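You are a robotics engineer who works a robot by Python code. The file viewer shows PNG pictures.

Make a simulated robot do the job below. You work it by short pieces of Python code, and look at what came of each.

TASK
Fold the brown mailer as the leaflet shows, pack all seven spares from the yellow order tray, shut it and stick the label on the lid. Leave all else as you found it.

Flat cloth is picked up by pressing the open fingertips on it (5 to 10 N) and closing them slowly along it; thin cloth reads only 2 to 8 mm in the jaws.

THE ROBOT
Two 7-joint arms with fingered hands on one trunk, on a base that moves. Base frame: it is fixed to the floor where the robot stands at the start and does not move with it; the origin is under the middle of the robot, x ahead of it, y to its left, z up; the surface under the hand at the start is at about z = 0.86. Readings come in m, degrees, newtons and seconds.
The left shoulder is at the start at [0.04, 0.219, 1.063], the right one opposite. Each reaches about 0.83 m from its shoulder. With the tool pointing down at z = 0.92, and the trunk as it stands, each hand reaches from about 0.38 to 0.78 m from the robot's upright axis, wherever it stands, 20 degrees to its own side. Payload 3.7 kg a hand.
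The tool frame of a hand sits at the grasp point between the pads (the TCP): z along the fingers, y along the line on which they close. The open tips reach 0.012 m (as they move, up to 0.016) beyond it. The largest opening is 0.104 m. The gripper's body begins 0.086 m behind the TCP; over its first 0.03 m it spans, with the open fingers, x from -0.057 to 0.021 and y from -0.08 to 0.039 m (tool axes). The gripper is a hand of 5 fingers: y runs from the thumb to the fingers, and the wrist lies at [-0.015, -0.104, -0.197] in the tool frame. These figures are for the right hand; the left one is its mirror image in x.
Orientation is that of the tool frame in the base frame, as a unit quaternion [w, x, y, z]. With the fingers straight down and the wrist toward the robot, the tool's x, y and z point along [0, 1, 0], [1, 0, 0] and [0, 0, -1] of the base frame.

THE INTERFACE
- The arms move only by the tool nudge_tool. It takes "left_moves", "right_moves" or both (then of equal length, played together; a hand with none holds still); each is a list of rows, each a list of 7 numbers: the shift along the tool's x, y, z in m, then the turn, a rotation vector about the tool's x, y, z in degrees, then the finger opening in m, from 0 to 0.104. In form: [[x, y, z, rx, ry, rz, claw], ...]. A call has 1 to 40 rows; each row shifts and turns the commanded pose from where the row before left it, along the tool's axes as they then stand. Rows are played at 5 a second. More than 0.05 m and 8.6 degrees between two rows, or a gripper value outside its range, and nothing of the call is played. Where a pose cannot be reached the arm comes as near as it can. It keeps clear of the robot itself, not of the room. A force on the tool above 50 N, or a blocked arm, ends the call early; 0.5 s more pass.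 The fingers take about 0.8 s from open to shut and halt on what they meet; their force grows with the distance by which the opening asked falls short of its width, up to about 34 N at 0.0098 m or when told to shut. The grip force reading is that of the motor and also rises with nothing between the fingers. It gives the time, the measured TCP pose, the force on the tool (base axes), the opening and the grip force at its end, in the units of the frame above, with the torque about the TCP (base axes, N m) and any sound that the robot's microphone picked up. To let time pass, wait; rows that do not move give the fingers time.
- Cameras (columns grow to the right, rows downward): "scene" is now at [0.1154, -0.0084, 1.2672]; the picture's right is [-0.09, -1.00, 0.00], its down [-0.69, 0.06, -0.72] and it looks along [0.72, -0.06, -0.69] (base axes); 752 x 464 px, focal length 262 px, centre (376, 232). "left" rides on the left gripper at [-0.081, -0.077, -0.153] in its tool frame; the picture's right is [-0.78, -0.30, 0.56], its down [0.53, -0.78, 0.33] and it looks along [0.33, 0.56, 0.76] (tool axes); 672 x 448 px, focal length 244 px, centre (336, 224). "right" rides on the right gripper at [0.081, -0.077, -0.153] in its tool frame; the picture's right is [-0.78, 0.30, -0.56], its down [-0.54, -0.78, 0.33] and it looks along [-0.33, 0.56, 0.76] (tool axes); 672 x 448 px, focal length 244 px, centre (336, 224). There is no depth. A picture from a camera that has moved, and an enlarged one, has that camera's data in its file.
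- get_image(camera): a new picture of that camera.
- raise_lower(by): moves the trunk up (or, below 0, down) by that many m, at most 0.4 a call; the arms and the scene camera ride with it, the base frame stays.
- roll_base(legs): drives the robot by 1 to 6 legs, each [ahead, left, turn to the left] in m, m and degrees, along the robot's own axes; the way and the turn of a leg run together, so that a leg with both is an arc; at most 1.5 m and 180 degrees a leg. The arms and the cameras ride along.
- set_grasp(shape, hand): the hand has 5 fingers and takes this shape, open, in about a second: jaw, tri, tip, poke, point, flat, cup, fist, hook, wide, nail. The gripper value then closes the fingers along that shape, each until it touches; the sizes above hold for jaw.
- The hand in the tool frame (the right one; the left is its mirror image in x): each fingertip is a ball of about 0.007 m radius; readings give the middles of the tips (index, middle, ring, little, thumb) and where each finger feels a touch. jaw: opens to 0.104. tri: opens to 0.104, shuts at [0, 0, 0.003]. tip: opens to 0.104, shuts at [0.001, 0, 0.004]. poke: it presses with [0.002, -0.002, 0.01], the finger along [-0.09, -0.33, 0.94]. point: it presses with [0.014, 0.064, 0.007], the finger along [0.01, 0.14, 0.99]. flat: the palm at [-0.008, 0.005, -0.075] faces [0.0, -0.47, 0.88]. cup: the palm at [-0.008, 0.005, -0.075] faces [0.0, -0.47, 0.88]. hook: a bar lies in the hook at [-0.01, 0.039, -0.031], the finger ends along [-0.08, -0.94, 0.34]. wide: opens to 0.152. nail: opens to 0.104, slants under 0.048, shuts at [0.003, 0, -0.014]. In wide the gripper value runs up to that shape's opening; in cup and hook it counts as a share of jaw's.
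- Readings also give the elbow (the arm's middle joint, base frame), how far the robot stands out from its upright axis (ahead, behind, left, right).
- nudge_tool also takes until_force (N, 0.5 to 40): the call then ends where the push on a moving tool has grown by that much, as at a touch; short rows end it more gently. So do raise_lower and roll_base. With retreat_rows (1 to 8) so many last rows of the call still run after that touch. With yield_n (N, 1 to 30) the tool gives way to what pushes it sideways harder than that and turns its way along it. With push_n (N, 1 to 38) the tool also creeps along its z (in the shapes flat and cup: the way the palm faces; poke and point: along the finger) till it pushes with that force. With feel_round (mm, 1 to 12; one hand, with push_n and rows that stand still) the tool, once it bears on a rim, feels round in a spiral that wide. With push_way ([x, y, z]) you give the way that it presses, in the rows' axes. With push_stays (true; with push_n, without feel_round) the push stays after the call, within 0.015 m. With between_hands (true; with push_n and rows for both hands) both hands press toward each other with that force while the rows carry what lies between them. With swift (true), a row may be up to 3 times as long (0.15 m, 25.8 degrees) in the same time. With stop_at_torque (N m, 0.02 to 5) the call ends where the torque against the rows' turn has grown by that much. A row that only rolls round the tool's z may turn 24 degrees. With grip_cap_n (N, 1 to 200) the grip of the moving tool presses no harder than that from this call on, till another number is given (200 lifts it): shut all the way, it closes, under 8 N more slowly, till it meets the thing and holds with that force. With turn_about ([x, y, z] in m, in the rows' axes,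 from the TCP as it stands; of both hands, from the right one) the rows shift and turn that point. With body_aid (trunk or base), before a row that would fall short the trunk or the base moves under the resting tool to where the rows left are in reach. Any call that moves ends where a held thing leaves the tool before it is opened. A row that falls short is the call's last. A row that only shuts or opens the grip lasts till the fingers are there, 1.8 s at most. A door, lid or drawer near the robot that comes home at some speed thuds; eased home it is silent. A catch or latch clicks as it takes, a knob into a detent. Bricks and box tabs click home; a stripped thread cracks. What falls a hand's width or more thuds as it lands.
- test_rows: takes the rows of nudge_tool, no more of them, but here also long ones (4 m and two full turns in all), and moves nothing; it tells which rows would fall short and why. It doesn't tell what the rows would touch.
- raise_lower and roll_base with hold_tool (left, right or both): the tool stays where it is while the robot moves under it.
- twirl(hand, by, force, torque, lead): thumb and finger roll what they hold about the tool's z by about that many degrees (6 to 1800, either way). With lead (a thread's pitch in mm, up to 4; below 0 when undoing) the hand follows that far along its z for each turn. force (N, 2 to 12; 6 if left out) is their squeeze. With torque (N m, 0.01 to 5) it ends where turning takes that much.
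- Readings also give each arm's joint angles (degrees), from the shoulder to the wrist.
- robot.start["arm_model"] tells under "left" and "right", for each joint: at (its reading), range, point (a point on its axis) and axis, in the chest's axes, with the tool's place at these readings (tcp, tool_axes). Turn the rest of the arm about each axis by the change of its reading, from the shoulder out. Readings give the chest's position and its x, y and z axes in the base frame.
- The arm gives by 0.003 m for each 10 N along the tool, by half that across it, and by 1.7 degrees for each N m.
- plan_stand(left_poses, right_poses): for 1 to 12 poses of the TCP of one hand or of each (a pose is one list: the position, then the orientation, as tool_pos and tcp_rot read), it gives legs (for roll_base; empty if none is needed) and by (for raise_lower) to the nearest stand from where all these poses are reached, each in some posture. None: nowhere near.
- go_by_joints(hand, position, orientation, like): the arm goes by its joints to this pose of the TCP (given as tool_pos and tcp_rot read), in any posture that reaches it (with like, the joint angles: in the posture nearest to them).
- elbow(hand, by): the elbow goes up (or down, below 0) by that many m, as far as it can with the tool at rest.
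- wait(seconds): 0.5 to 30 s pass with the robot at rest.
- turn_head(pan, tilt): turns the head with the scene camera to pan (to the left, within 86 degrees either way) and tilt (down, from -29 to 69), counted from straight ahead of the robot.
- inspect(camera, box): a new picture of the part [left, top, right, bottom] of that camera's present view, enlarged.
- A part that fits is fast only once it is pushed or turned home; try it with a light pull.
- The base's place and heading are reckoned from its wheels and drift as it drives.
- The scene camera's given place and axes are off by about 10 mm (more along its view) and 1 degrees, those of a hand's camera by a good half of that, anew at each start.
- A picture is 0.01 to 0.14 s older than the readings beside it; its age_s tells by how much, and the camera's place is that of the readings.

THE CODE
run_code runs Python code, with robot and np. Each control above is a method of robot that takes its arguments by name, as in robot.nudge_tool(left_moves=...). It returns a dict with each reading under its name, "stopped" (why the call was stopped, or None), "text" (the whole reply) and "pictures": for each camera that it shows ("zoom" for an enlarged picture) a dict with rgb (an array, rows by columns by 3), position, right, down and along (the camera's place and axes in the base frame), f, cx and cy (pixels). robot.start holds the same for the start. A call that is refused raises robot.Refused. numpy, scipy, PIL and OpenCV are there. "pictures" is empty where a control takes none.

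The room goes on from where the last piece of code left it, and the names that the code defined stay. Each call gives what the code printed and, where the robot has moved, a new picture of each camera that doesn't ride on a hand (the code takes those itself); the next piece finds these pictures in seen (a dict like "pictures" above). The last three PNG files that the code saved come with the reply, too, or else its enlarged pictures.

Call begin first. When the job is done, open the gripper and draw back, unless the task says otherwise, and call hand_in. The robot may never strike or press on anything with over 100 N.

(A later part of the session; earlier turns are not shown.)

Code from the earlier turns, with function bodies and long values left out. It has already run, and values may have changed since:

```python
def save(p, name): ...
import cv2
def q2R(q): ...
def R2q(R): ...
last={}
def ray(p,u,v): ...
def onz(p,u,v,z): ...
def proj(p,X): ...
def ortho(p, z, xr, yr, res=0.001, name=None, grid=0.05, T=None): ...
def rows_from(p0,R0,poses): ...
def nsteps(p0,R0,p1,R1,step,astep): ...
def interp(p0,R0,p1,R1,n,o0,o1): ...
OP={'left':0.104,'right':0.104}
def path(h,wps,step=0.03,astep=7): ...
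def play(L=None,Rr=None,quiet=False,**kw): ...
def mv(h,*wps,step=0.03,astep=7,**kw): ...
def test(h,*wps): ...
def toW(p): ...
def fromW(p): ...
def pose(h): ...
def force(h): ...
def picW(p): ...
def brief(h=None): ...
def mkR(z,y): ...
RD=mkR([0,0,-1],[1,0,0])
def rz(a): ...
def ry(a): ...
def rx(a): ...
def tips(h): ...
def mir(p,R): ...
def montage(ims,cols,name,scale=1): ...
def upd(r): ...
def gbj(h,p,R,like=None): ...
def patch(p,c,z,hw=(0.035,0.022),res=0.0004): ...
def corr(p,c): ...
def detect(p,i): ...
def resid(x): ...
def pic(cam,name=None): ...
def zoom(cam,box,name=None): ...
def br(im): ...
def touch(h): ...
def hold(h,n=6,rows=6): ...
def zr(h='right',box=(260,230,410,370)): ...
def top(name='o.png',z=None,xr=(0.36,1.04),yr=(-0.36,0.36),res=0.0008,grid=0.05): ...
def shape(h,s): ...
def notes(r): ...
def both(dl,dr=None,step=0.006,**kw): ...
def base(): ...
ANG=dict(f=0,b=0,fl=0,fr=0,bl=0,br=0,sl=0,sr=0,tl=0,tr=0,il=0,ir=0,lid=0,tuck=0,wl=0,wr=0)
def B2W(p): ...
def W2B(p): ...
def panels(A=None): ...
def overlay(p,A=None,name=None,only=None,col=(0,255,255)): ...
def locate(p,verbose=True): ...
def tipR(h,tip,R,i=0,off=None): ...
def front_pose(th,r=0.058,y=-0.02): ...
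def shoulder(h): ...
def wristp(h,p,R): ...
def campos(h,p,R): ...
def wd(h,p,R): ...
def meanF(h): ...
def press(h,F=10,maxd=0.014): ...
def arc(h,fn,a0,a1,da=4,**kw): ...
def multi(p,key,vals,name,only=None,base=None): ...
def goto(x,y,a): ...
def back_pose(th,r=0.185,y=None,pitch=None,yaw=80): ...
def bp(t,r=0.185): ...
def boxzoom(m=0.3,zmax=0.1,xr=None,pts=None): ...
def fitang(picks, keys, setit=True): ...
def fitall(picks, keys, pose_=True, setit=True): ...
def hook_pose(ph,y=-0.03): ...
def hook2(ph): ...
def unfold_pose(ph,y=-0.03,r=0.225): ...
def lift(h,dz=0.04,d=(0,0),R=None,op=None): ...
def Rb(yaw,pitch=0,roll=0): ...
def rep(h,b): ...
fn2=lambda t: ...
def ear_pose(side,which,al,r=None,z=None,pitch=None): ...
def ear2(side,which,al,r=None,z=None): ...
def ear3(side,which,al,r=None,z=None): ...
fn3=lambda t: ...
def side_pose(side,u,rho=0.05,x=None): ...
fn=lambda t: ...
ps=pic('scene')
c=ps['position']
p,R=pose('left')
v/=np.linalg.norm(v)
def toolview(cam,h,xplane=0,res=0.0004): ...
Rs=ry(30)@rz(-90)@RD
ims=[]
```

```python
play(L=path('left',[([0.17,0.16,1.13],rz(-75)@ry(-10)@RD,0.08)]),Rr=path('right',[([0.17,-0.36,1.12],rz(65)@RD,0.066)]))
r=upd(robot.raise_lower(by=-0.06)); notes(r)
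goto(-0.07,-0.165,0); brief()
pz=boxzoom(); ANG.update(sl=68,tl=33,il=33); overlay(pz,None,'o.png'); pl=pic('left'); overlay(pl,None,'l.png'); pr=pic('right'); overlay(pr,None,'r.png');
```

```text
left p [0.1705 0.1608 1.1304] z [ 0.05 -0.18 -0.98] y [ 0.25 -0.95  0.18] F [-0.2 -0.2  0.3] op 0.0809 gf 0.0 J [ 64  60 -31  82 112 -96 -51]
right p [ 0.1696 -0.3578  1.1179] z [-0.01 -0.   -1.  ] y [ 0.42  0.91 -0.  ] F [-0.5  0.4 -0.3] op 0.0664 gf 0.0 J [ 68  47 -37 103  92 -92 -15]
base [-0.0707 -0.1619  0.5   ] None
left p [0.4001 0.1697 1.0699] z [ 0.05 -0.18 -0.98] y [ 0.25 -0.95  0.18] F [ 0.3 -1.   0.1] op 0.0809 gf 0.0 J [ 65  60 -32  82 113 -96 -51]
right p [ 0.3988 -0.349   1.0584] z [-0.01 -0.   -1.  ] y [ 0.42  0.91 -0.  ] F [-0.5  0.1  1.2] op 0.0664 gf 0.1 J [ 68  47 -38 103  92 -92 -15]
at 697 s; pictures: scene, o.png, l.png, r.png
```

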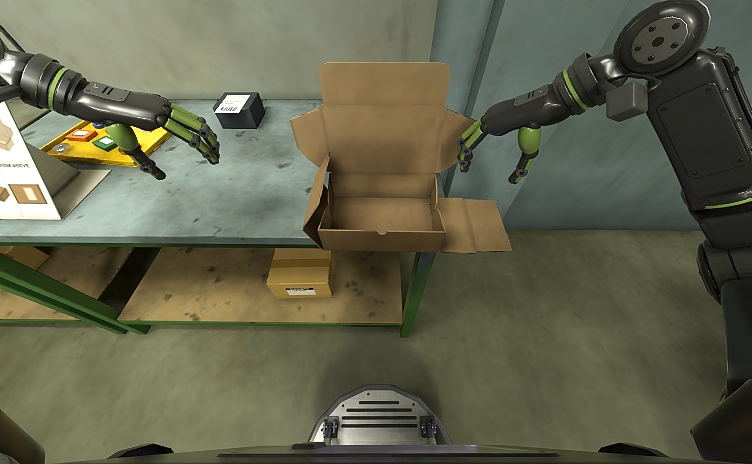

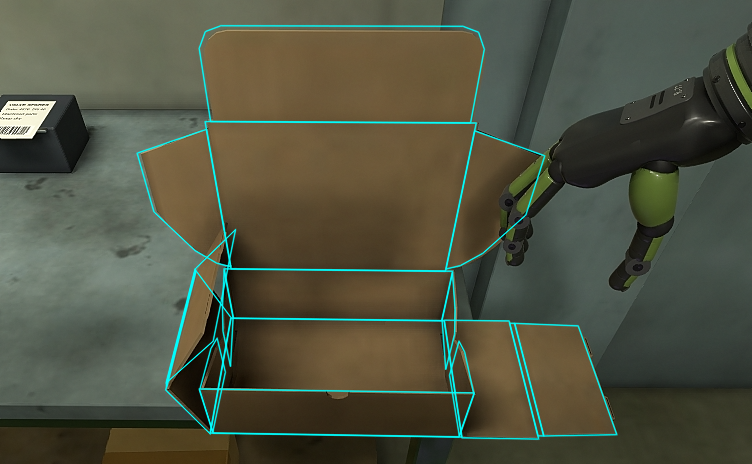

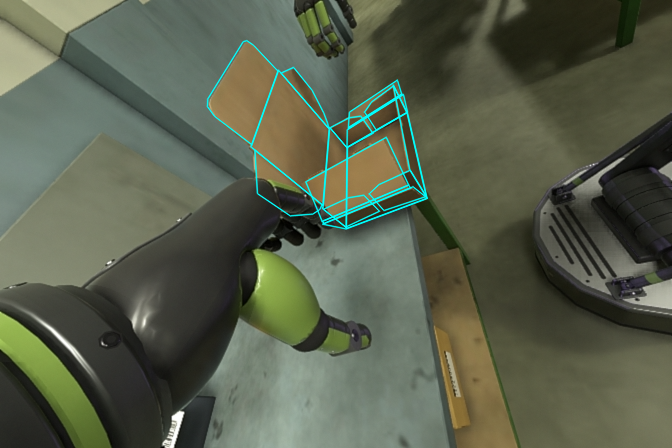

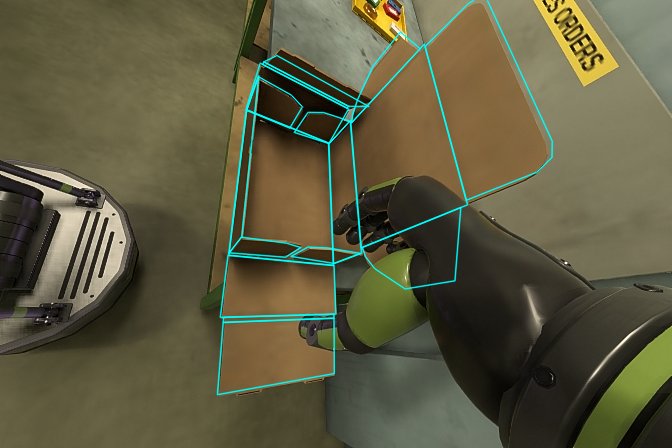

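```python
ANG.update(sl=68,tl=29,il=29)
RH=Rb(80,0.0); ph=B2W([-0.005,-0.045,0])
mv('right',(ph+[0,0,0.16],RH,0.066),(ph+[0,0,0.028],RH,0.066),step=0.025)
mv('right',(ph+[0,0,0.002],RH,0.066),step=0.004,until_force=3)
press('right',16); print(W2B(tips('right')))
def inner_pt(th,g,rho,off=0.0085):
    t=np.radians(th); a=np.radians(th+g); h=np.radians(th+min(g/2,90))
    p=np.array([0.131,-0.0012])+0.079*np.array([np.cos(t),np.sin(t)])+0.006*np.array([np.cos(h),np.sin(h)])+rho*np.array([np.cos(a),np.sin(a)])
    return p+off*np.array([np.sin(a),-np.cos(a)])
def pinch(side,F,T,x=-0.012):
    # F, T: finger and thumb tip centres in the (outward, up) plane
    s=1 if side=='left' else -1; F=np.array(F); T=np.array(T); v=F-T; d=np.linalg.norm(v); tilt=np.degrees(np.arctan2(v[1],-v[0]))
    R=Rb(-s*90,tilt); m=(F+T)/2
    return (B2W([x,s*m[0],m[1]])-R[:,2]*0.003,R,float(np.clip(d-0.014,0,0.104)))
def stage1(side,u):
    th=np.interp(u,[0,1],[68,90]); g=np.interp(u,[0,1],[58,92])
    F=inner_pt(th,g,0.055,0.0085+max(0,-u)*0.05); return pinch(side,F,F+0.094*np.array([np.cos(np.radians(30)),-np.sin(np.radians(30))]))
p0,R0,o=stage1('left',-0.4)
test('left',(p0+[0,0.03,0.04],R0,o),(p0,R0,o),stage1('left',1))
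mv('left',(p0+[0,0.03,0.04],R0,o),(p0,R0,o),step=0.02)
print(W2B(tips('left')))
arc('left',lambda u:stage1('left',u),-0.4,1,da=0.07); rep('left',1); print(W2B(tips('left')))
pl=pic('left'); overlay(pl,dict(sl=90,tl=46,il=46),'l.png'); zoom('scene',[270,130,410,270],'z1.png');
```

```text
right p [ 0.4417 -0.2125  0.8899] z [ 0.  0. -1.] y [0.19 0.98 0.  ] F [-0.2 -0.8 -0.9] op 0.0664 gf 0.0 J [ 57  26 -51  87  78 -77 -32]
right p [ 0.4379 -0.2083  0.8752] z [ 0.  0. -1.] y [0.19 0.98 0.  ] F [-0.6  0.1  0.8] op 0.0663 gf 0.1 J [ 56  26 -51  87  77 -76 -33]
STOPPED stopped in row 7 (right hand): the force on the tool changed by as much as was asked; the commanded pose now lies on the row's line, as far along as the tool got
press right d 0.0098 F [-1.88 -1.62 15.96] z [ 0.4386 -0.2083  0.8737] [False, True, False, False, True]
[[-0.0046 -0.0025  0.0063]
 [ 0.0114 -0.0052  0.0066]
 [ 0.0283 -0.0067  0.011 ]
 [ 0.0438 -0.0089  0.0229]
 [-0.0142 -0.0823  0.0072]]
every row is in reach
left fingertips at the last pose, as now bent (base frame): [[0.464, -0.159, 0.951], [0.481, -0.156, 0.951], [0.498, -0.152, 0.955], [0.51, -0.141, 0.966], [0.456, -0.076, 0.904]]
left p [0.4373 0.026  0.9829] z [-0.01 -0.5  -0.87] y [-0.01 -0.87  0.5 ] F [ 0.2 -0.   1.1] op 0.0809 gf 0.1 J [ 54  41 -33  73 118 -87 -69]
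[[-0.0169  0.1486  0.1394]
 [-0.0003  0.1491  0.1396]
 [ 0.0168  0.1497  0.1434]
 [ 0.031   0.1581  0.1546]
 [-0.011   0.2322  0.0927]]
1 [0.27 0.37 1.2 ] [-0.0186  0.0705  0.0878] [[-0.0055, 0.044, 0.0101], [0.0125, 0.0478, 0.0121], None, None, None] other [-1.49 -0.43 16.16]
[[-0.0186  0.0705  0.0878]
 [-0.002   0.071   0.088 ]
 [ 0.0151  0.0716  0.0918]
 [ 0.0294  0.0801  0.103 ]
 [-0.0126  0.154   0.0409]]
at 715 s; pictures: scene, l.png, z1.png
```

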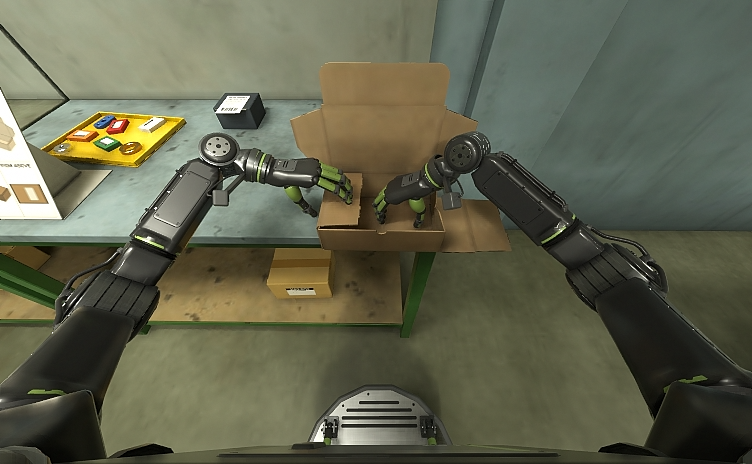

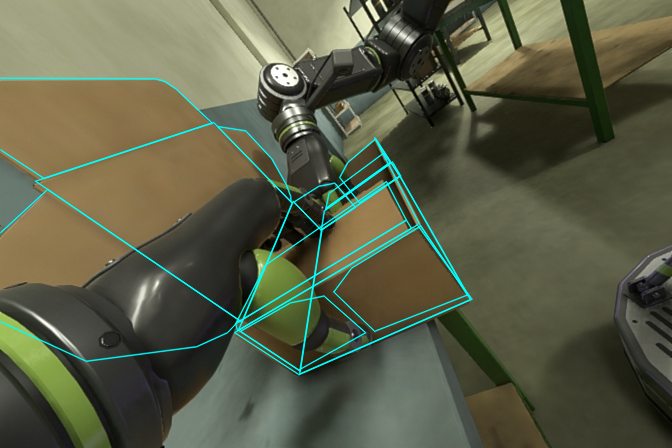

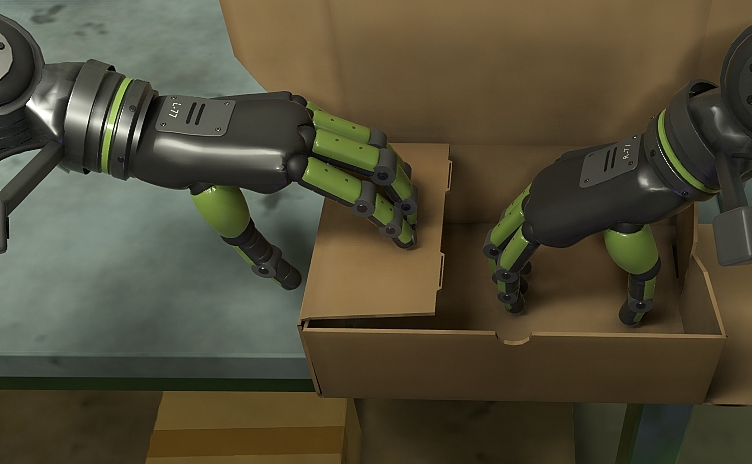

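```python
def stage2(side,be,dy=0.0):
    F=inner_pt(90,90+be,np.interp(be,[0,90],[0.055,0.052]))+[dy,0]
    T=[0.139+dy,np.interp(be,[0,30,60,90],[0.052,0.05,0.04,0.03])]
    return pinch(side,F,T)
def quant(P,o0):
    out=[]; o=o0
    for k,(p,R,oo) in enumerate(P):
        if abs(oo-o)>=0.0032: o=oo
        out.append((p,R,o))
    return out
def play1(h,P,**kw): return play(L=P,quiet=True,**kw) if h=='left' else play(Rr=P,quiet=True,**kw)
def roll(side,b0,b1,db=3,dy=0.0):
    P=[stage2(side,b,dy) for b in np.linspace(b0,b1,int(np.ceil(abs(b1-b0)/db))+1)[1:]]
    r=play1(side,quant(P,OP[side])); 
    if r['stopped']: print('STOP',r['stopped'])
    rep(side,b1); print('  op',last[side+'_opening'],OP[side],'gf',last[side+'_finger_force'],'thumb',W2B(tips(side)[4])); return r
p1,R1,o1=stage2('left',3); p,R=pose('left')
play1('left',quant(interp(p,R,p1,R1,4,OP['left'],o1),OP['left'])); rep('left',3); print(W2B(tips('left')[4]))
roll('left',3,30); i1=zoom('scene',[290,160,390,260])['rgb']
roll('left',30,55); i2=zoom('scene',[290,160,390,260])['rgb']
montage([i1,i2],2,'m.png')
pl=pic('left'); overlay(pl,dict(sl=90,tl=72,il=73),'l.png');pr=pic('right'); overlay(pr,dict(sl=90,tl=72,il=73),'r.png');
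```

```text
3 [-0.53  1.07  1.57] [-0.0189  0.0662  0.0872] [None, [0.0096, 0.0383, 0.0119], None, None, None] other [-0.96 -2.15 16.27]
[-0.0118  0.1375  0.0504]
30 [-0.6  -0.86  1.79] [-0.0157  0.0758  0.0601] [None, [0.014, 0.0317, 0.0121], None, None, None] other [-0.86 -2.66 16.41]
  op 0.0517 0.05117432458144541 gf 0.1 thumb [-0.0099  0.1413  0.0502]
55 [ 0.86 -0.59  2.07] [-0.0191  0.0875  0.0385] [[-0.0061, 0.0224, 0.0069], [0.0107, 0.0223, 0.0077], None, None, [0.0002, -0.0172, 0.0026]] other [ 0.37 -0.38 15.5 ]
  op 0.0378 0.03902252119659222 gf 1.8 thumb [-0.0135  0.1384  0.0413]
at 723 s; pictures: scene, m.png, l.png, r.png
```

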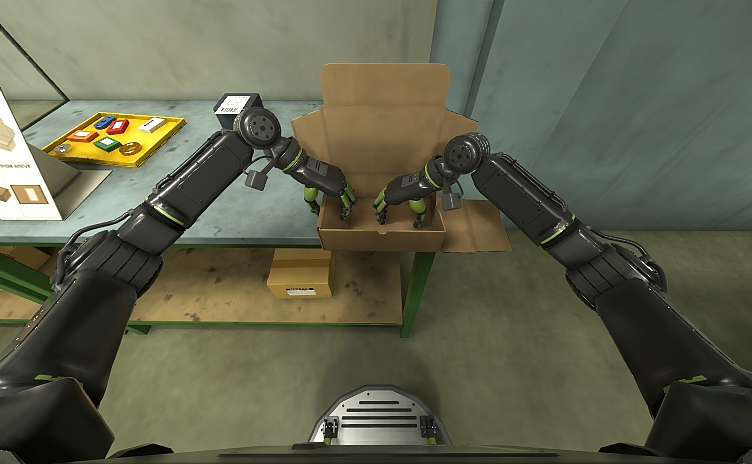

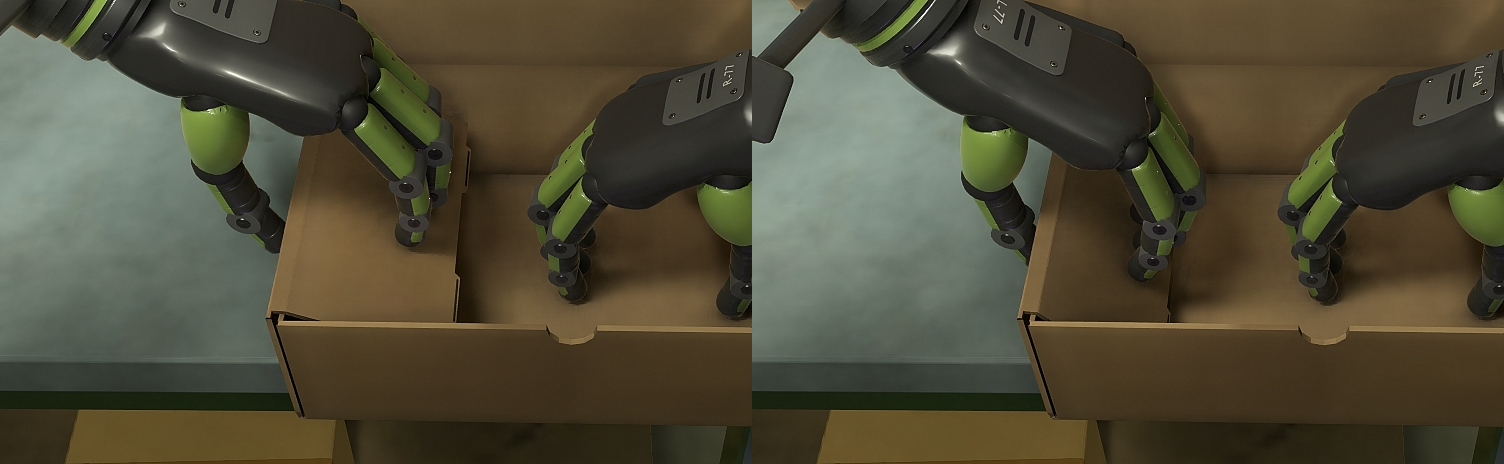

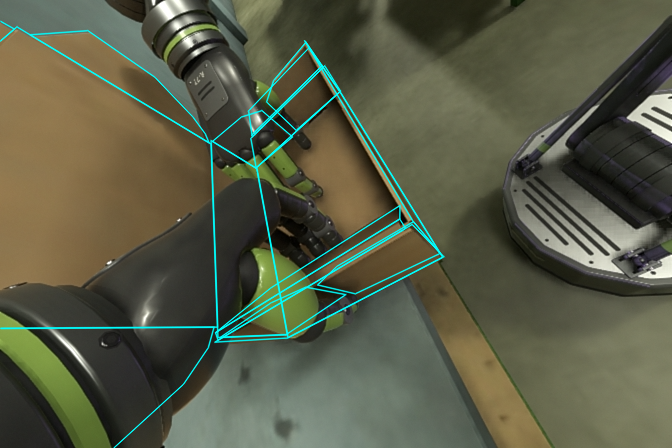

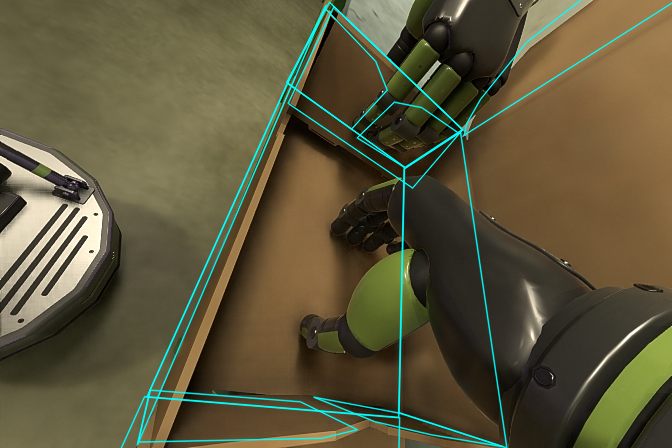

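```python
r=roll('left',55,75); i1=zoom('scene',[290,160,390,260])['rgb']
r=roll('left',75,90); i2=zoom('scene',[290,160,390,260])['rgb']
montage([i1,i2],2,'m.png')
pr=pic('right'); zoom('right',[260,0,480,200],'r.png');
```

```text
75 [-0.91 -0.13  4.55] [-0.0162  0.1021  0.0334] [[-0.0058, 0.0139, 0.0059], [0.0113, 0.0144, 0.0057], [0.0272, 0.0123, 0.0014], None, [-0.0012, -0.0099, 0.0019]] other [ 0.18 -0.51 16.05]
  op 0.0231 0.022085119095131403 gf 6.4 thumb [-0.0105  0.1374  0.0399]
90 [ 0.49 -6.1  12.61] [-0.0173  0.1067  0.0306] [[-0.0061, 0.014, 0.0045], [0.0131, 0.0156, 0.0093], [0.0261, 0.0124, 0.0022], None, [-0.0005, -0.0082, 0.001]] other [ 1.66  0.54 15.03]
  op 0.02 0.011633990427395555 gf 29.4 thumb [-0.011   0.1354  0.0372]
at 728 s; pictures: scene, m.png, r.png
```

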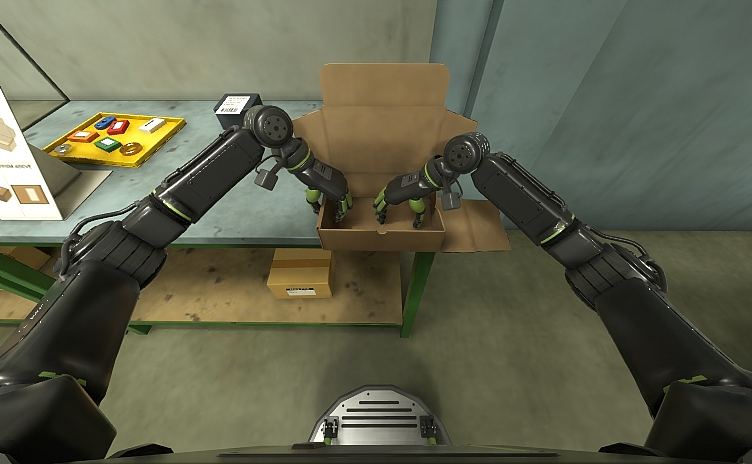

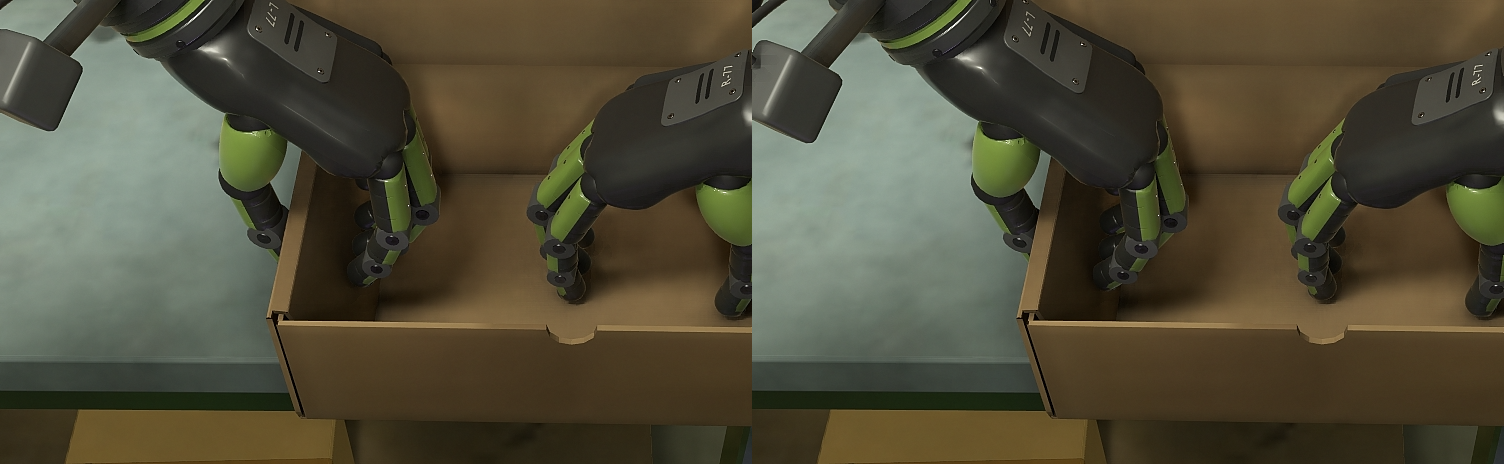

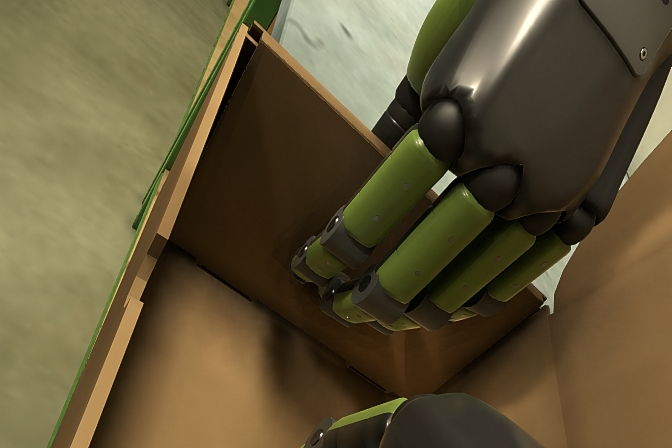

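```python
for k in range(3):
    p,R=pose('left'); r=mv('left',(p+[0,0,0.002],R),step=0.001,quiet=True); rep('left',k); print('  op',last['left_opening'],'gf',last['left_finger_force'],W2B(tips('left')[4]), r['stopped'])
    if meanF('left')[2]<0.5: break
zoom('scene',[290,160,390,260],'z1.png'); zoom('right',[260,0,480,200],'r.png');
```

```text
0 [ 1.09 -6.46 11.9 ] [-0.0171  0.1069  0.0306] [[-0.0053, 0.0138, 0.0048], [0.0116, 0.0152, 0.0082], [0.0268, 0.0121, 0.0007], None, [-0.0002, -0.0082, 0.0009]] other [ 0.64  1.4  15.31]
  op 0.0196 gf 27.4 [-0.0108  0.1356  0.0374] None
1 [ 1.55 -3.72  7.42] [-0.0177  0.1101  0.0308] [[-0.0059, 0.0122, 0.0036], [0.0121, 0.013, 0.0049], [0.0278, 0.0109, 0.0002], None, [0.0002, -0.0056, 0.0001]] other [ 1.28  1.47 15.16]
  op 0.0199 gf 29.4 [-0.0111  0.1356  0.037 ] None
  >> heard: click, click
2 [ 0.52 -2.41  3.07] [-0.019   0.1132  0.0307] [[-0.0056, 0.0079, 0.0034], [0.0109, 0.0077, 0.0038], [0.0273, 0.0072, -0.0001], None, [0.0001, -0.0021, -0.0005]] other [ 0.31 -0.73 15.84]
  op 0.0137 gf 9.9 [-0.0134  0.1342  0.0361] None
at 734 s; pictures: scene, z1.png, r.png
```

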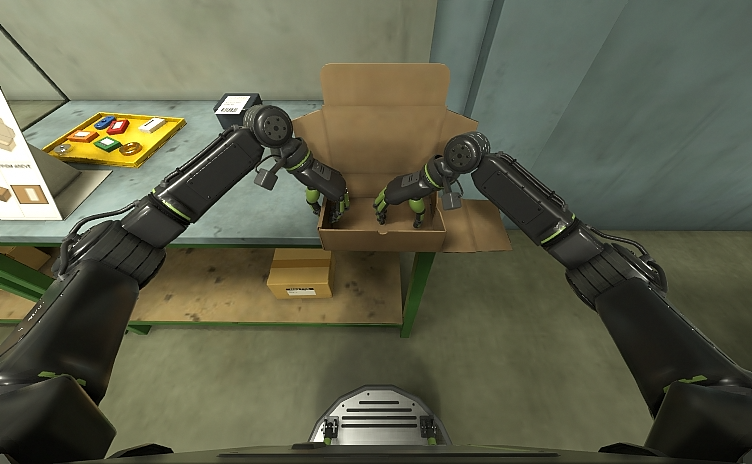

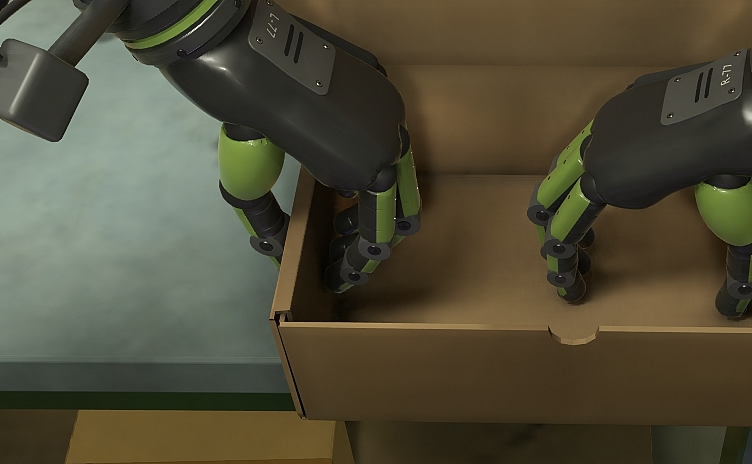

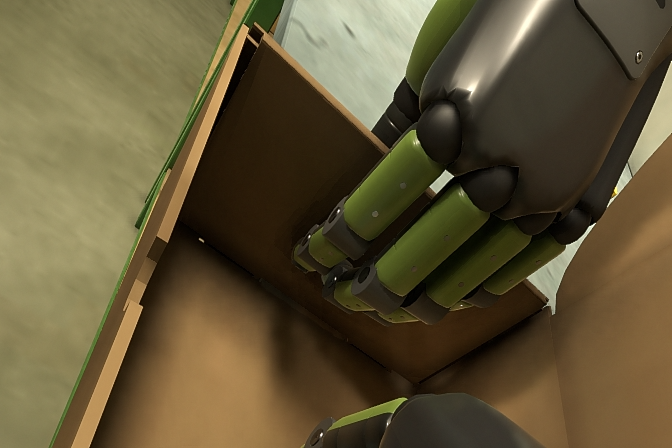

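```python
p,R=pose('left')
play1('left',[(p,R,0.02),(p,R,0.03),(p,R,0.045),(p,R,0.045)]); brief('left')
lift('left',0.10)
mv('left',(B2W([-0.03,0.28,0.17]),Rb(-75,5),0.066),step=0.025)
upd(robot.wait(seconds=2))
ANG.update(sl=90,tl=90,il=90,fl=90,bl=90)
pz=zoom('scene',[280,160,400,260]); save(pz,'z1.png'); zoom('right',[260,0,480,200],'r.png'); pl=pic('left'); overlay(pl,None,'l.png');
```

```text
left p [ 0.4341 -0.0366  0.8971] z [ 0.01  0.19 -0.98] y [-0.02 -0.98 -0.19] F [-0.2  0.2 -0.5] op 0.0444 gf 0.0 J [ 64  31 -57  84  85 -87 -47]
left p [ 0.4366 -0.0354  0.998 ] z [ 0.01  0.19 -0.98] y [-0.02 -0.98 -0.19] F [ 0.1 -0.1  0.2] op 0.0444 gf 0.0 J [ 75  30 -55  83  91 -96 -42]
left p [0.4192 0.1124 1.0328] z [ 0.02 -0.09 -1.  ] y [ 0.24 -0.97  0.09] F [-0.5  0.9  0.8] op 0.0637 gf 0.0 J [ 66  54 -40  86 106 -91 -46]
at 742 s; pictures: scene, z1.png, r.png, l.png
```

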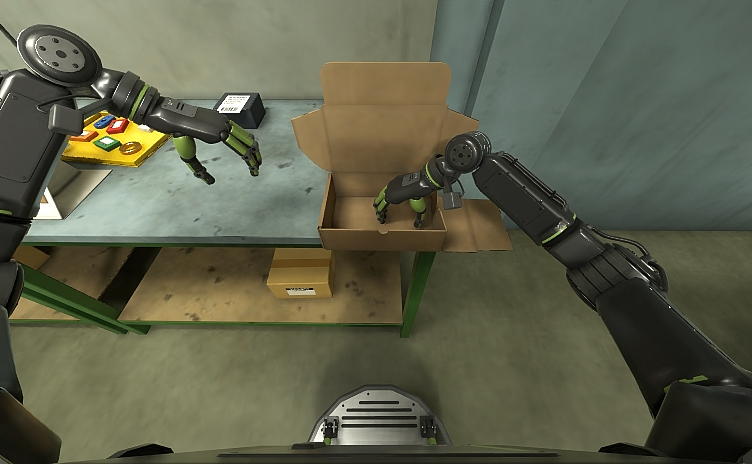

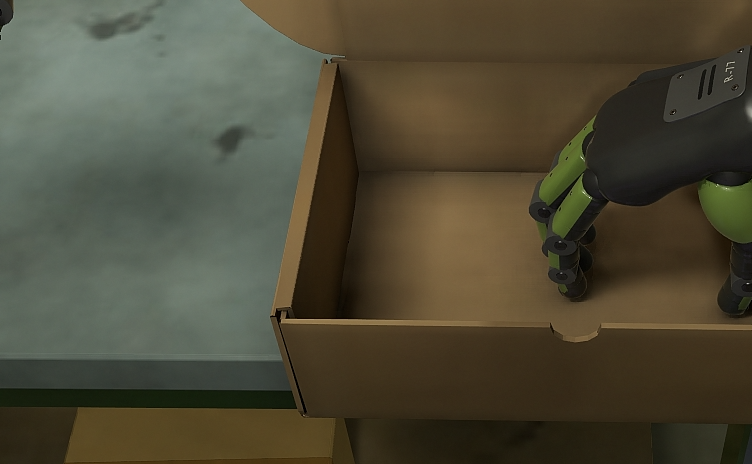

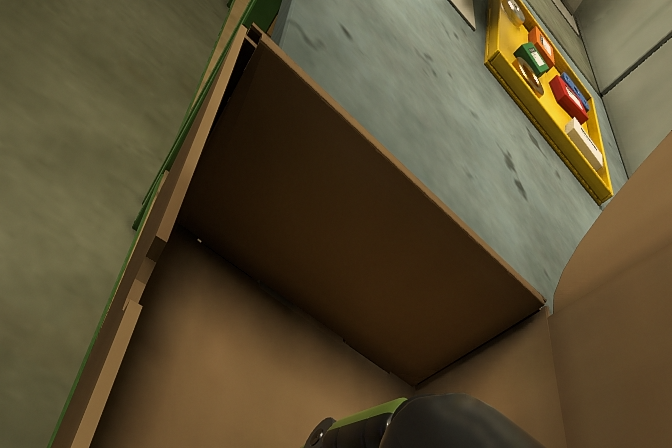

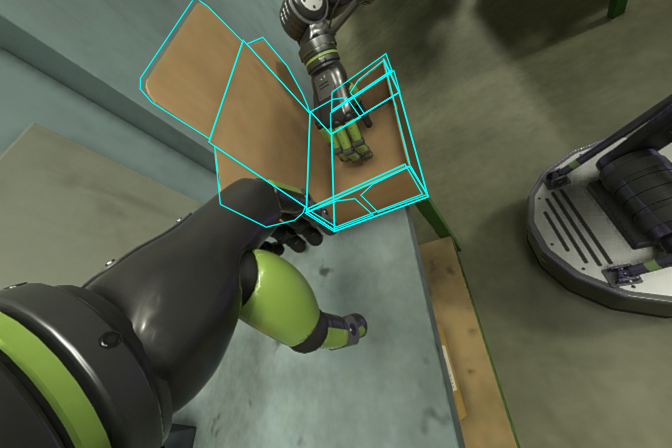

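```python
lift('right',0.135)
mv('right',([0.36,-0.48,1.08],rz(70)@ry(-10)@RD,0.08),step=0.03)
mv('left',([0.33,0.14,1.10],rz(-60)@RD,0.066),step=0.03)
r=upd(robot.raise_lower(by=-0.07)); notes(r)
goto(0.02,-0.245,0); brief()
pz=boxzoom(); overlay(pz,None,'o.png');
```

```text
right p [ 0.4385 -0.209   1.0102] z [ 0.01  0.01 -1.  ] y [0.19 0.98 0.01] F [ 0.1 -0.6 -0.1] op 0.0658 gf 0.1 J [ 69  25 -46  89  83 -88 -25]
right p [ 0.3614 -0.4827  1.0753] z [ 0.06  0.17 -0.98] y [0.33 0.93 0.18] F [-0.5 -0.4  0.8] op 0.0809 gf 0.0 J [ 52  65 -18  97 112 -93 -40]
left p [0.327  0.1397 1.1007] z [ 0.  0. -1.] y [ 0.5  -0.87  0.  ] F [-0.2  0.9 -0.7] op 0.0637 gf 0.1 J [ 68  71 -33 107 109 -92 -21]
base [ 0.0219 -0.247   0.3   ] None
left p [0.4213 0.0538 1.0315] z [-0. -0. -1.] y [ 0.5  -0.87  0.  ] F [-0.4  0.9  0.2] op 0.0637 gf 0.1 J [ 68  71 -34 107 109 -92 -21]
right p [ 0.4522 -0.5661  1.005 ] z [ 0.06  0.17 -0.98] y [0.34 0.92 0.18] F [ 0.2  0.4 -1. ] op 0.0809 gf 0.1 J [ 52  65 -18  96 112 -93 -40]
at 754 s; pictures: scene, o.png
```

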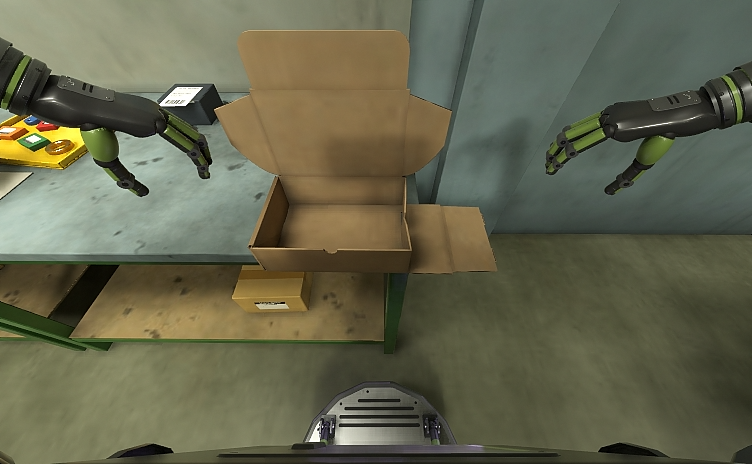

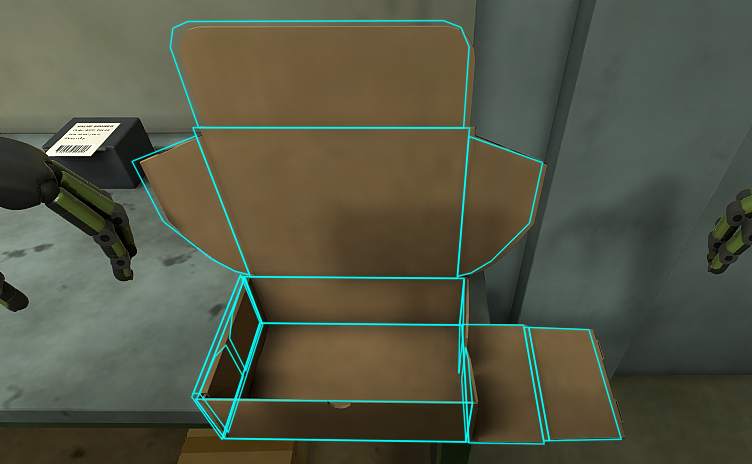

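```python
_panels=panels
def panels(A=None):
    P=_panels(A); t=P['tuck']; d=t[1]-t[0]; d/=np.linalg.norm(d); t[1:7]-=0.004*d; return P
fitall([(pz,'f',1,478,403),(pz,'b',1,468,279),(pz,'ir',2,593,331),(pz,'ir',1,625,439),(pz,'wl',4,139,161),(pz,'wr',4,547,164),(pz,'lid',1,475,127),(pz,'lid',2,200,128),(pz,'sr',1,546,444)],['b','f'])
overlay(pz,None,'o.png')
RH=Rb(-80,0.0); ph=B2W([-0.005,0.043,0])
mv('left',(ph+[0,0,0.16],RH,0.066),(ph+[0,0,0.028],RH,0.066),step=0.025)
mv('left',(ph+[0,0,0.002],RH,0.066),step=0.004,until_force=3)
press('left',16); print(W2B(tips('left')))
def stage0(side,u):
    th=min(u,90); g=np.interp(u,[0,30,90],[0,15,15])+max(0,u-90)
    F=inner_pt(th,g,0.055); tilt=np.interp(u,[0,30,90,167],[85,76,52,30])
    return pinch(side,F,F+0.094*np.array([np.cos(np.radians(tilt)),-np.sin(np.radians(tilt))]))
p0,R0,o=stage0('right',-14)
pre=[(p0+[0,-0.08,0.14],Rb(85,45),o),(p0+[0,-0.06,0],R0,o),(p0,R0,o)]
print([round(wd('right',*w[:2]),3) for w in pre+[stage0('right',t) for t in(0,30,60,90,130,167)]])
test('right',*pre,*[stage0('right',t) for t in(0,30,60,90,130,167)],*[stage2('right',b) for b in(30,60,90)])
```

```text
{'b': 90.2, 'f': 87.8} {'c': array([ 0.4469, -0.1701,  0.8635]), 'yaw': np.float64(-1.3113566129481473)} res [-1.4  0.1  0.5 -0.7 -0.1 -0.9  0.   0.7 -0.9 -0.7  1.2 -1.1  0.2  1.2
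 -1.  -1.1  1.8 -0. ]
left p [ 0.4412 -0.1279  0.8911] z [-0.  0. -1.] y [ 0.16 -0.99 -0.  ] F [ 0.2  0.7 -0.9] op 0.0637 gf 0.1 J [ 59  45 -49 111  91 -80 -24]
left p [ 0.4433 -0.1257  0.8748] z [-0.   -0.01 -1.  ] y [ 0.15 -0.99  0.01] F [0.1 0.1 0.7] op 0.0648 gf 0.1 J [ 56  45 -49 110  90 -78 -27]
STOPPED stopped in row 6 (left hand): the force on the tool changed by as much as was asked; the commanded pose now lies on the row's line, as far along as the tool got
press left d 0.0098 F [-0.21  1.57 15.78] z [ 0.4436 -0.1265  0.8738] [True, True, False, False, True]
[[-0.0031  0.0054  0.0068]
 [ 0.0131  0.0073  0.0082]
 [ 0.0301  0.0083  0.011 ]
 [ 0.044   0.0106  0.0226]
 [-0.0107  0.0825  0.0079]]
[np.float64(0.462), np.float64(0.602), np.float64(0.58), np.float64(0.56), np.float64(0.489), np.float64(0.433), np.float64(0.398), np.float64(0.387), np.float64(0.385)]
right hand would fall short: row 2 (row 2: joint 6 at its end (1 is at the shoulder); short by 0.006 m and 2.0 degrees; another posture of the arm reaches the last pose; with body_aid the robot looks for a place from which the rows are in reach)
right fingertips at the last pose, as now bent (base frame): [[0.492, -0.31, 0.882], [0.509, -0.308, 0.882], [0.524, -0.303, 0.886], [0.539, -0.298, 0.9], [0.512, -0.401, 0.9]]
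at 765 s; pictures: scene, o.png
```

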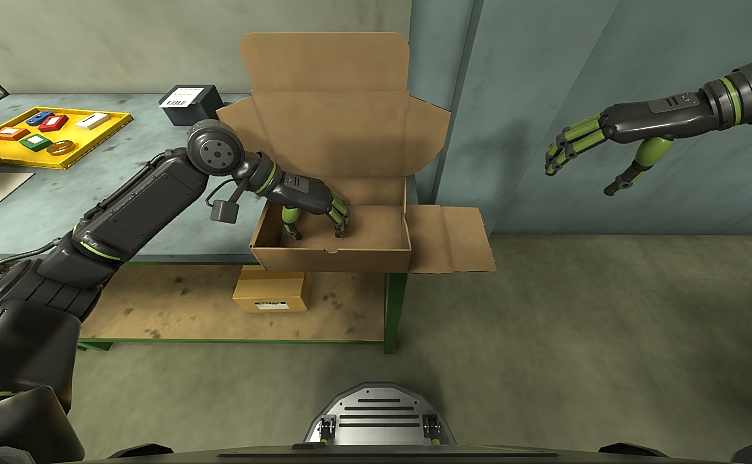

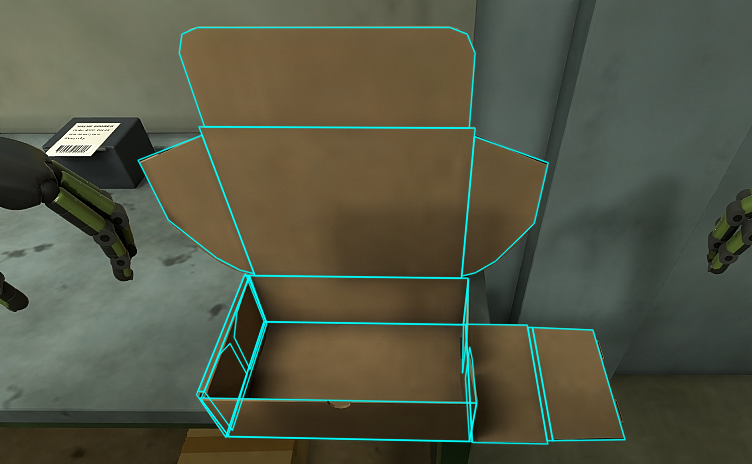

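```python
def stage0(side,u):
    th=min(u,90); g=np.interp(u,[0,30,90],[0,15,15])+max(0,u-90)
    F=inner_pt(th,g,0.052 if u<60 else np.interp(u,[60,120],[0.052,0.055])); tilt=np.interp(u,[-14,10,40,90,167],[76,80,74,52,30])
    return pinch(side,F,F+0.094*np.array([np.cos(np.radians(tilt)),-np.sin(np.radians(tilt))]))
p0,R0,o=stage0('right',-14)
pre=[(p0+[0,-0.08,0.14],Rb(85,45),o),(p0+[0,-0.058,0],Rb(86,72),o),(p0,R0,o)]
P=path('right',pre+[stage0('right',t) for t in(0,30,60,90)],0.04,8)
print(robot.test_rows(right_moves=rows_from(*pose('right'),P[:40]))['text'])
r=mv('right',*pre,step=0.02,astep=6); print(W2B(tips('right')),touch('right'))
```

```text
every row is in reach
right fingertips at the last pose, as now bent (base frame): [[0.498, -0.352, 1.001], [0.515, -0.349, 1.001], [0.531, -0.349, 1.004], [0.549, -0.358, 1.013], [0.514, -0.41, 0.927]]
right p [ 0.4286 -0.4451  0.7768] z [ 0.03  0.97 -0.24] y [0.   0.24 0.97] F [-0.2  0.2 -0.2] op 0.0809 gf 0.2 J [  18   26   -6   55  139 -104 -102]
[[-0.0181 -0.2608 -0.0419]
 [-0.0008 -0.2604 -0.042 ]
 [ 0.0146 -0.264  -0.0398]
 [ 0.0309 -0.2776 -0.0375]
 [-0.0122 -0.2837 -0.1335]] None
at 770 s; pictures: scene
```

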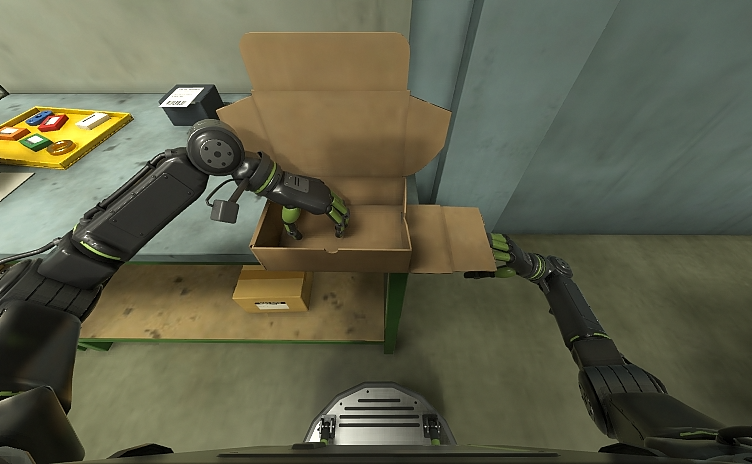

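```python
fn=lambda u: stage0('right',u)
a=-14
for b in (20,55,80,100):
    r=arc('right',fn,a,b,da=2.5); a=b; rep('right',b)
    if r['stopped']: print(r['stopped']); break
pl=pic('left'); overlay(pl,dict(sr=90,tr=12,ir=12),'l.png'); zoom('scene',[330,130,500,280],'z1.png');
```

```text
20 [-0.07 -0.07 -1.21] [-0.018  -0.2594  0.0448] [None, [-0.0115, 0.0654, -0.0064], None, None, None] other [-0.07  0.96 15.86]
55 [-0.17 -0.71 -0.43] [-0.0165 -0.2062  0.1159] [[0.01, 0.0524, 0.0107], None, None, None, None] other [-0.24  1.19 15.77]
80 [-0.12 -0.9   0.54] [-0.0187 -0.147   0.1356] [[0.0101, 0.052, 0.0104], None, None, None, None] other [-0.06  0.52 15.79]
100 [-0.02 -1.65  0.35] [-0.017  -0.1135  0.137 ] [None, [-0.007, 0.0477, 0.012], None, None, None] other [-0.14  0.88 15.86]
at 783 s; pictures: scene, l.png, z1.png
```

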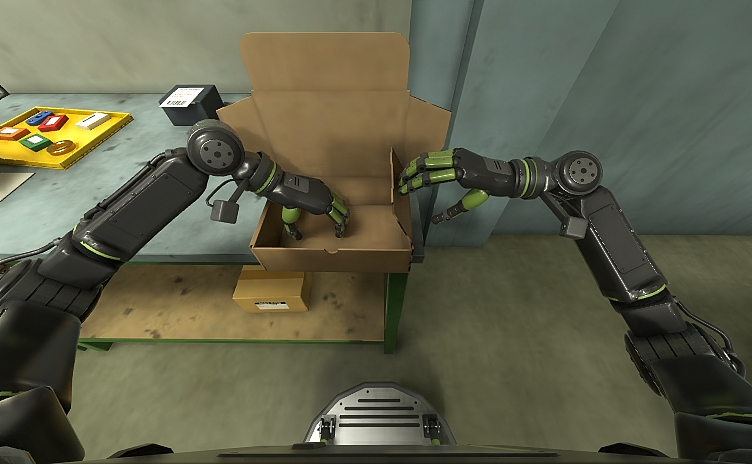

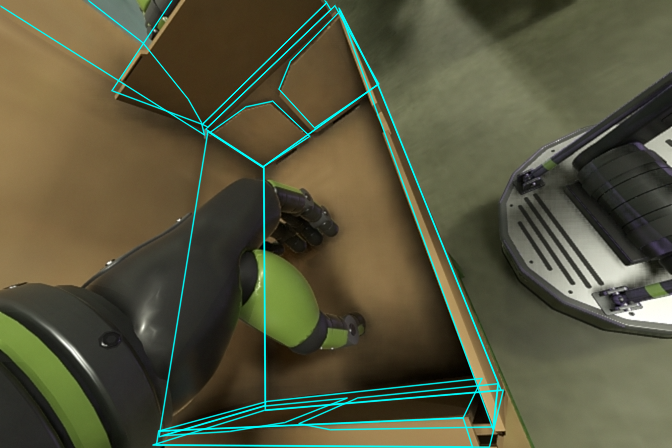

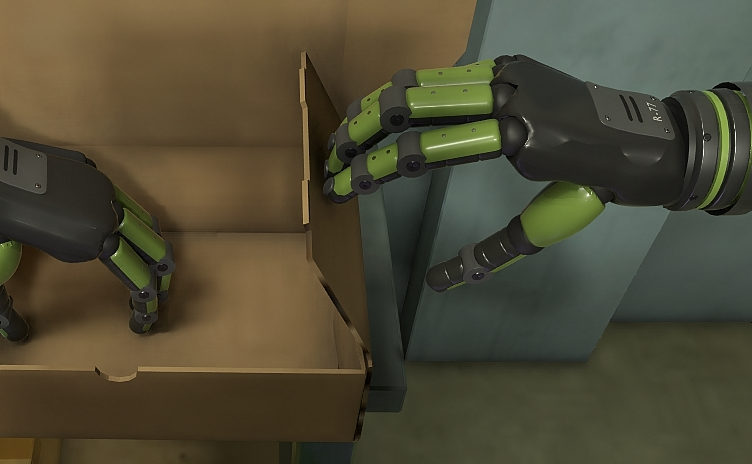

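```python
for b in (135,167):
    r=arc('right',fn,a,b,da=4); a=b; rep('right',b)
i0=zoom('scene',[340,170,450,280])['rgb']
p1,R1,o1=stage2('right',3); p,R=pose('right')
play1('right',quant(interp(p,R,p1,R1,4,OP['right'],o1),OP['right'])); rep('right',3); print(W2B(tips('right')[4]))
roll('right',3,30); i1=zoom('scene',[340,170,450,280])['rgb']
roll('right',30,66); i2=zoom('scene',[340,170,450,280])['rgb']
pl=pic('left')
montage([i0,i1,i2,pl['rgb']],2,'m.png')
```

```text
135 [-0.05 -1.67  1.46] [-0.0168 -0.0844  0.1185] [None, [-0.0079, 0.049, 0.0116], None, None, None] other [-0.55  0.81 15.82]
167 [-0.35 -0.71  1.87] [-0.0172 -0.0692  0.0855] [None, [-0.0135, 0.0472, 0.0119], None, None, None] other [-0.27  0.53 15.72]
3 [-0.07 -1.74  0.82] [-0.018  -0.0743  0.0852] [[0.0063, 0.0316, 0.0114], [-0.0119, 0.0358, 0.0117], None, None, [-0.0001, -0.0319, 0.0054]] other [-0.46  0.88 15.06]
[-0.0113 -0.1375  0.0521]
30 [-0.38 -0.9   1.33] [-0.0186 -0.0747  0.061 ] [[0.0059, 0.0285, 0.0093], None, [-0.0324, 0.027, 0.008], None, [-0.0002, -0.026, 0.004]] other [-0.42  0.56 15.15]
  op 0.0496 0.05117432458144541 gf 0.7 thumb [-0.0123 -0.1381  0.0525]
66 [ 0.04 -0.3   2.47] [-0.0166 -0.0951  0.0336] [[0.0063, 0.0165, 0.0064], [-0.0103, 0.0166, 0.0078], None, None, [0.0001, -0.0146, 0.0012]] other [-0.46  0.14 15.21]
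  op 0.0311 0.03152781216431267 gf 0.9 thumb [-0.0112 -0.1391  0.0382]
at 797 s; pictures: scene, m.png
```

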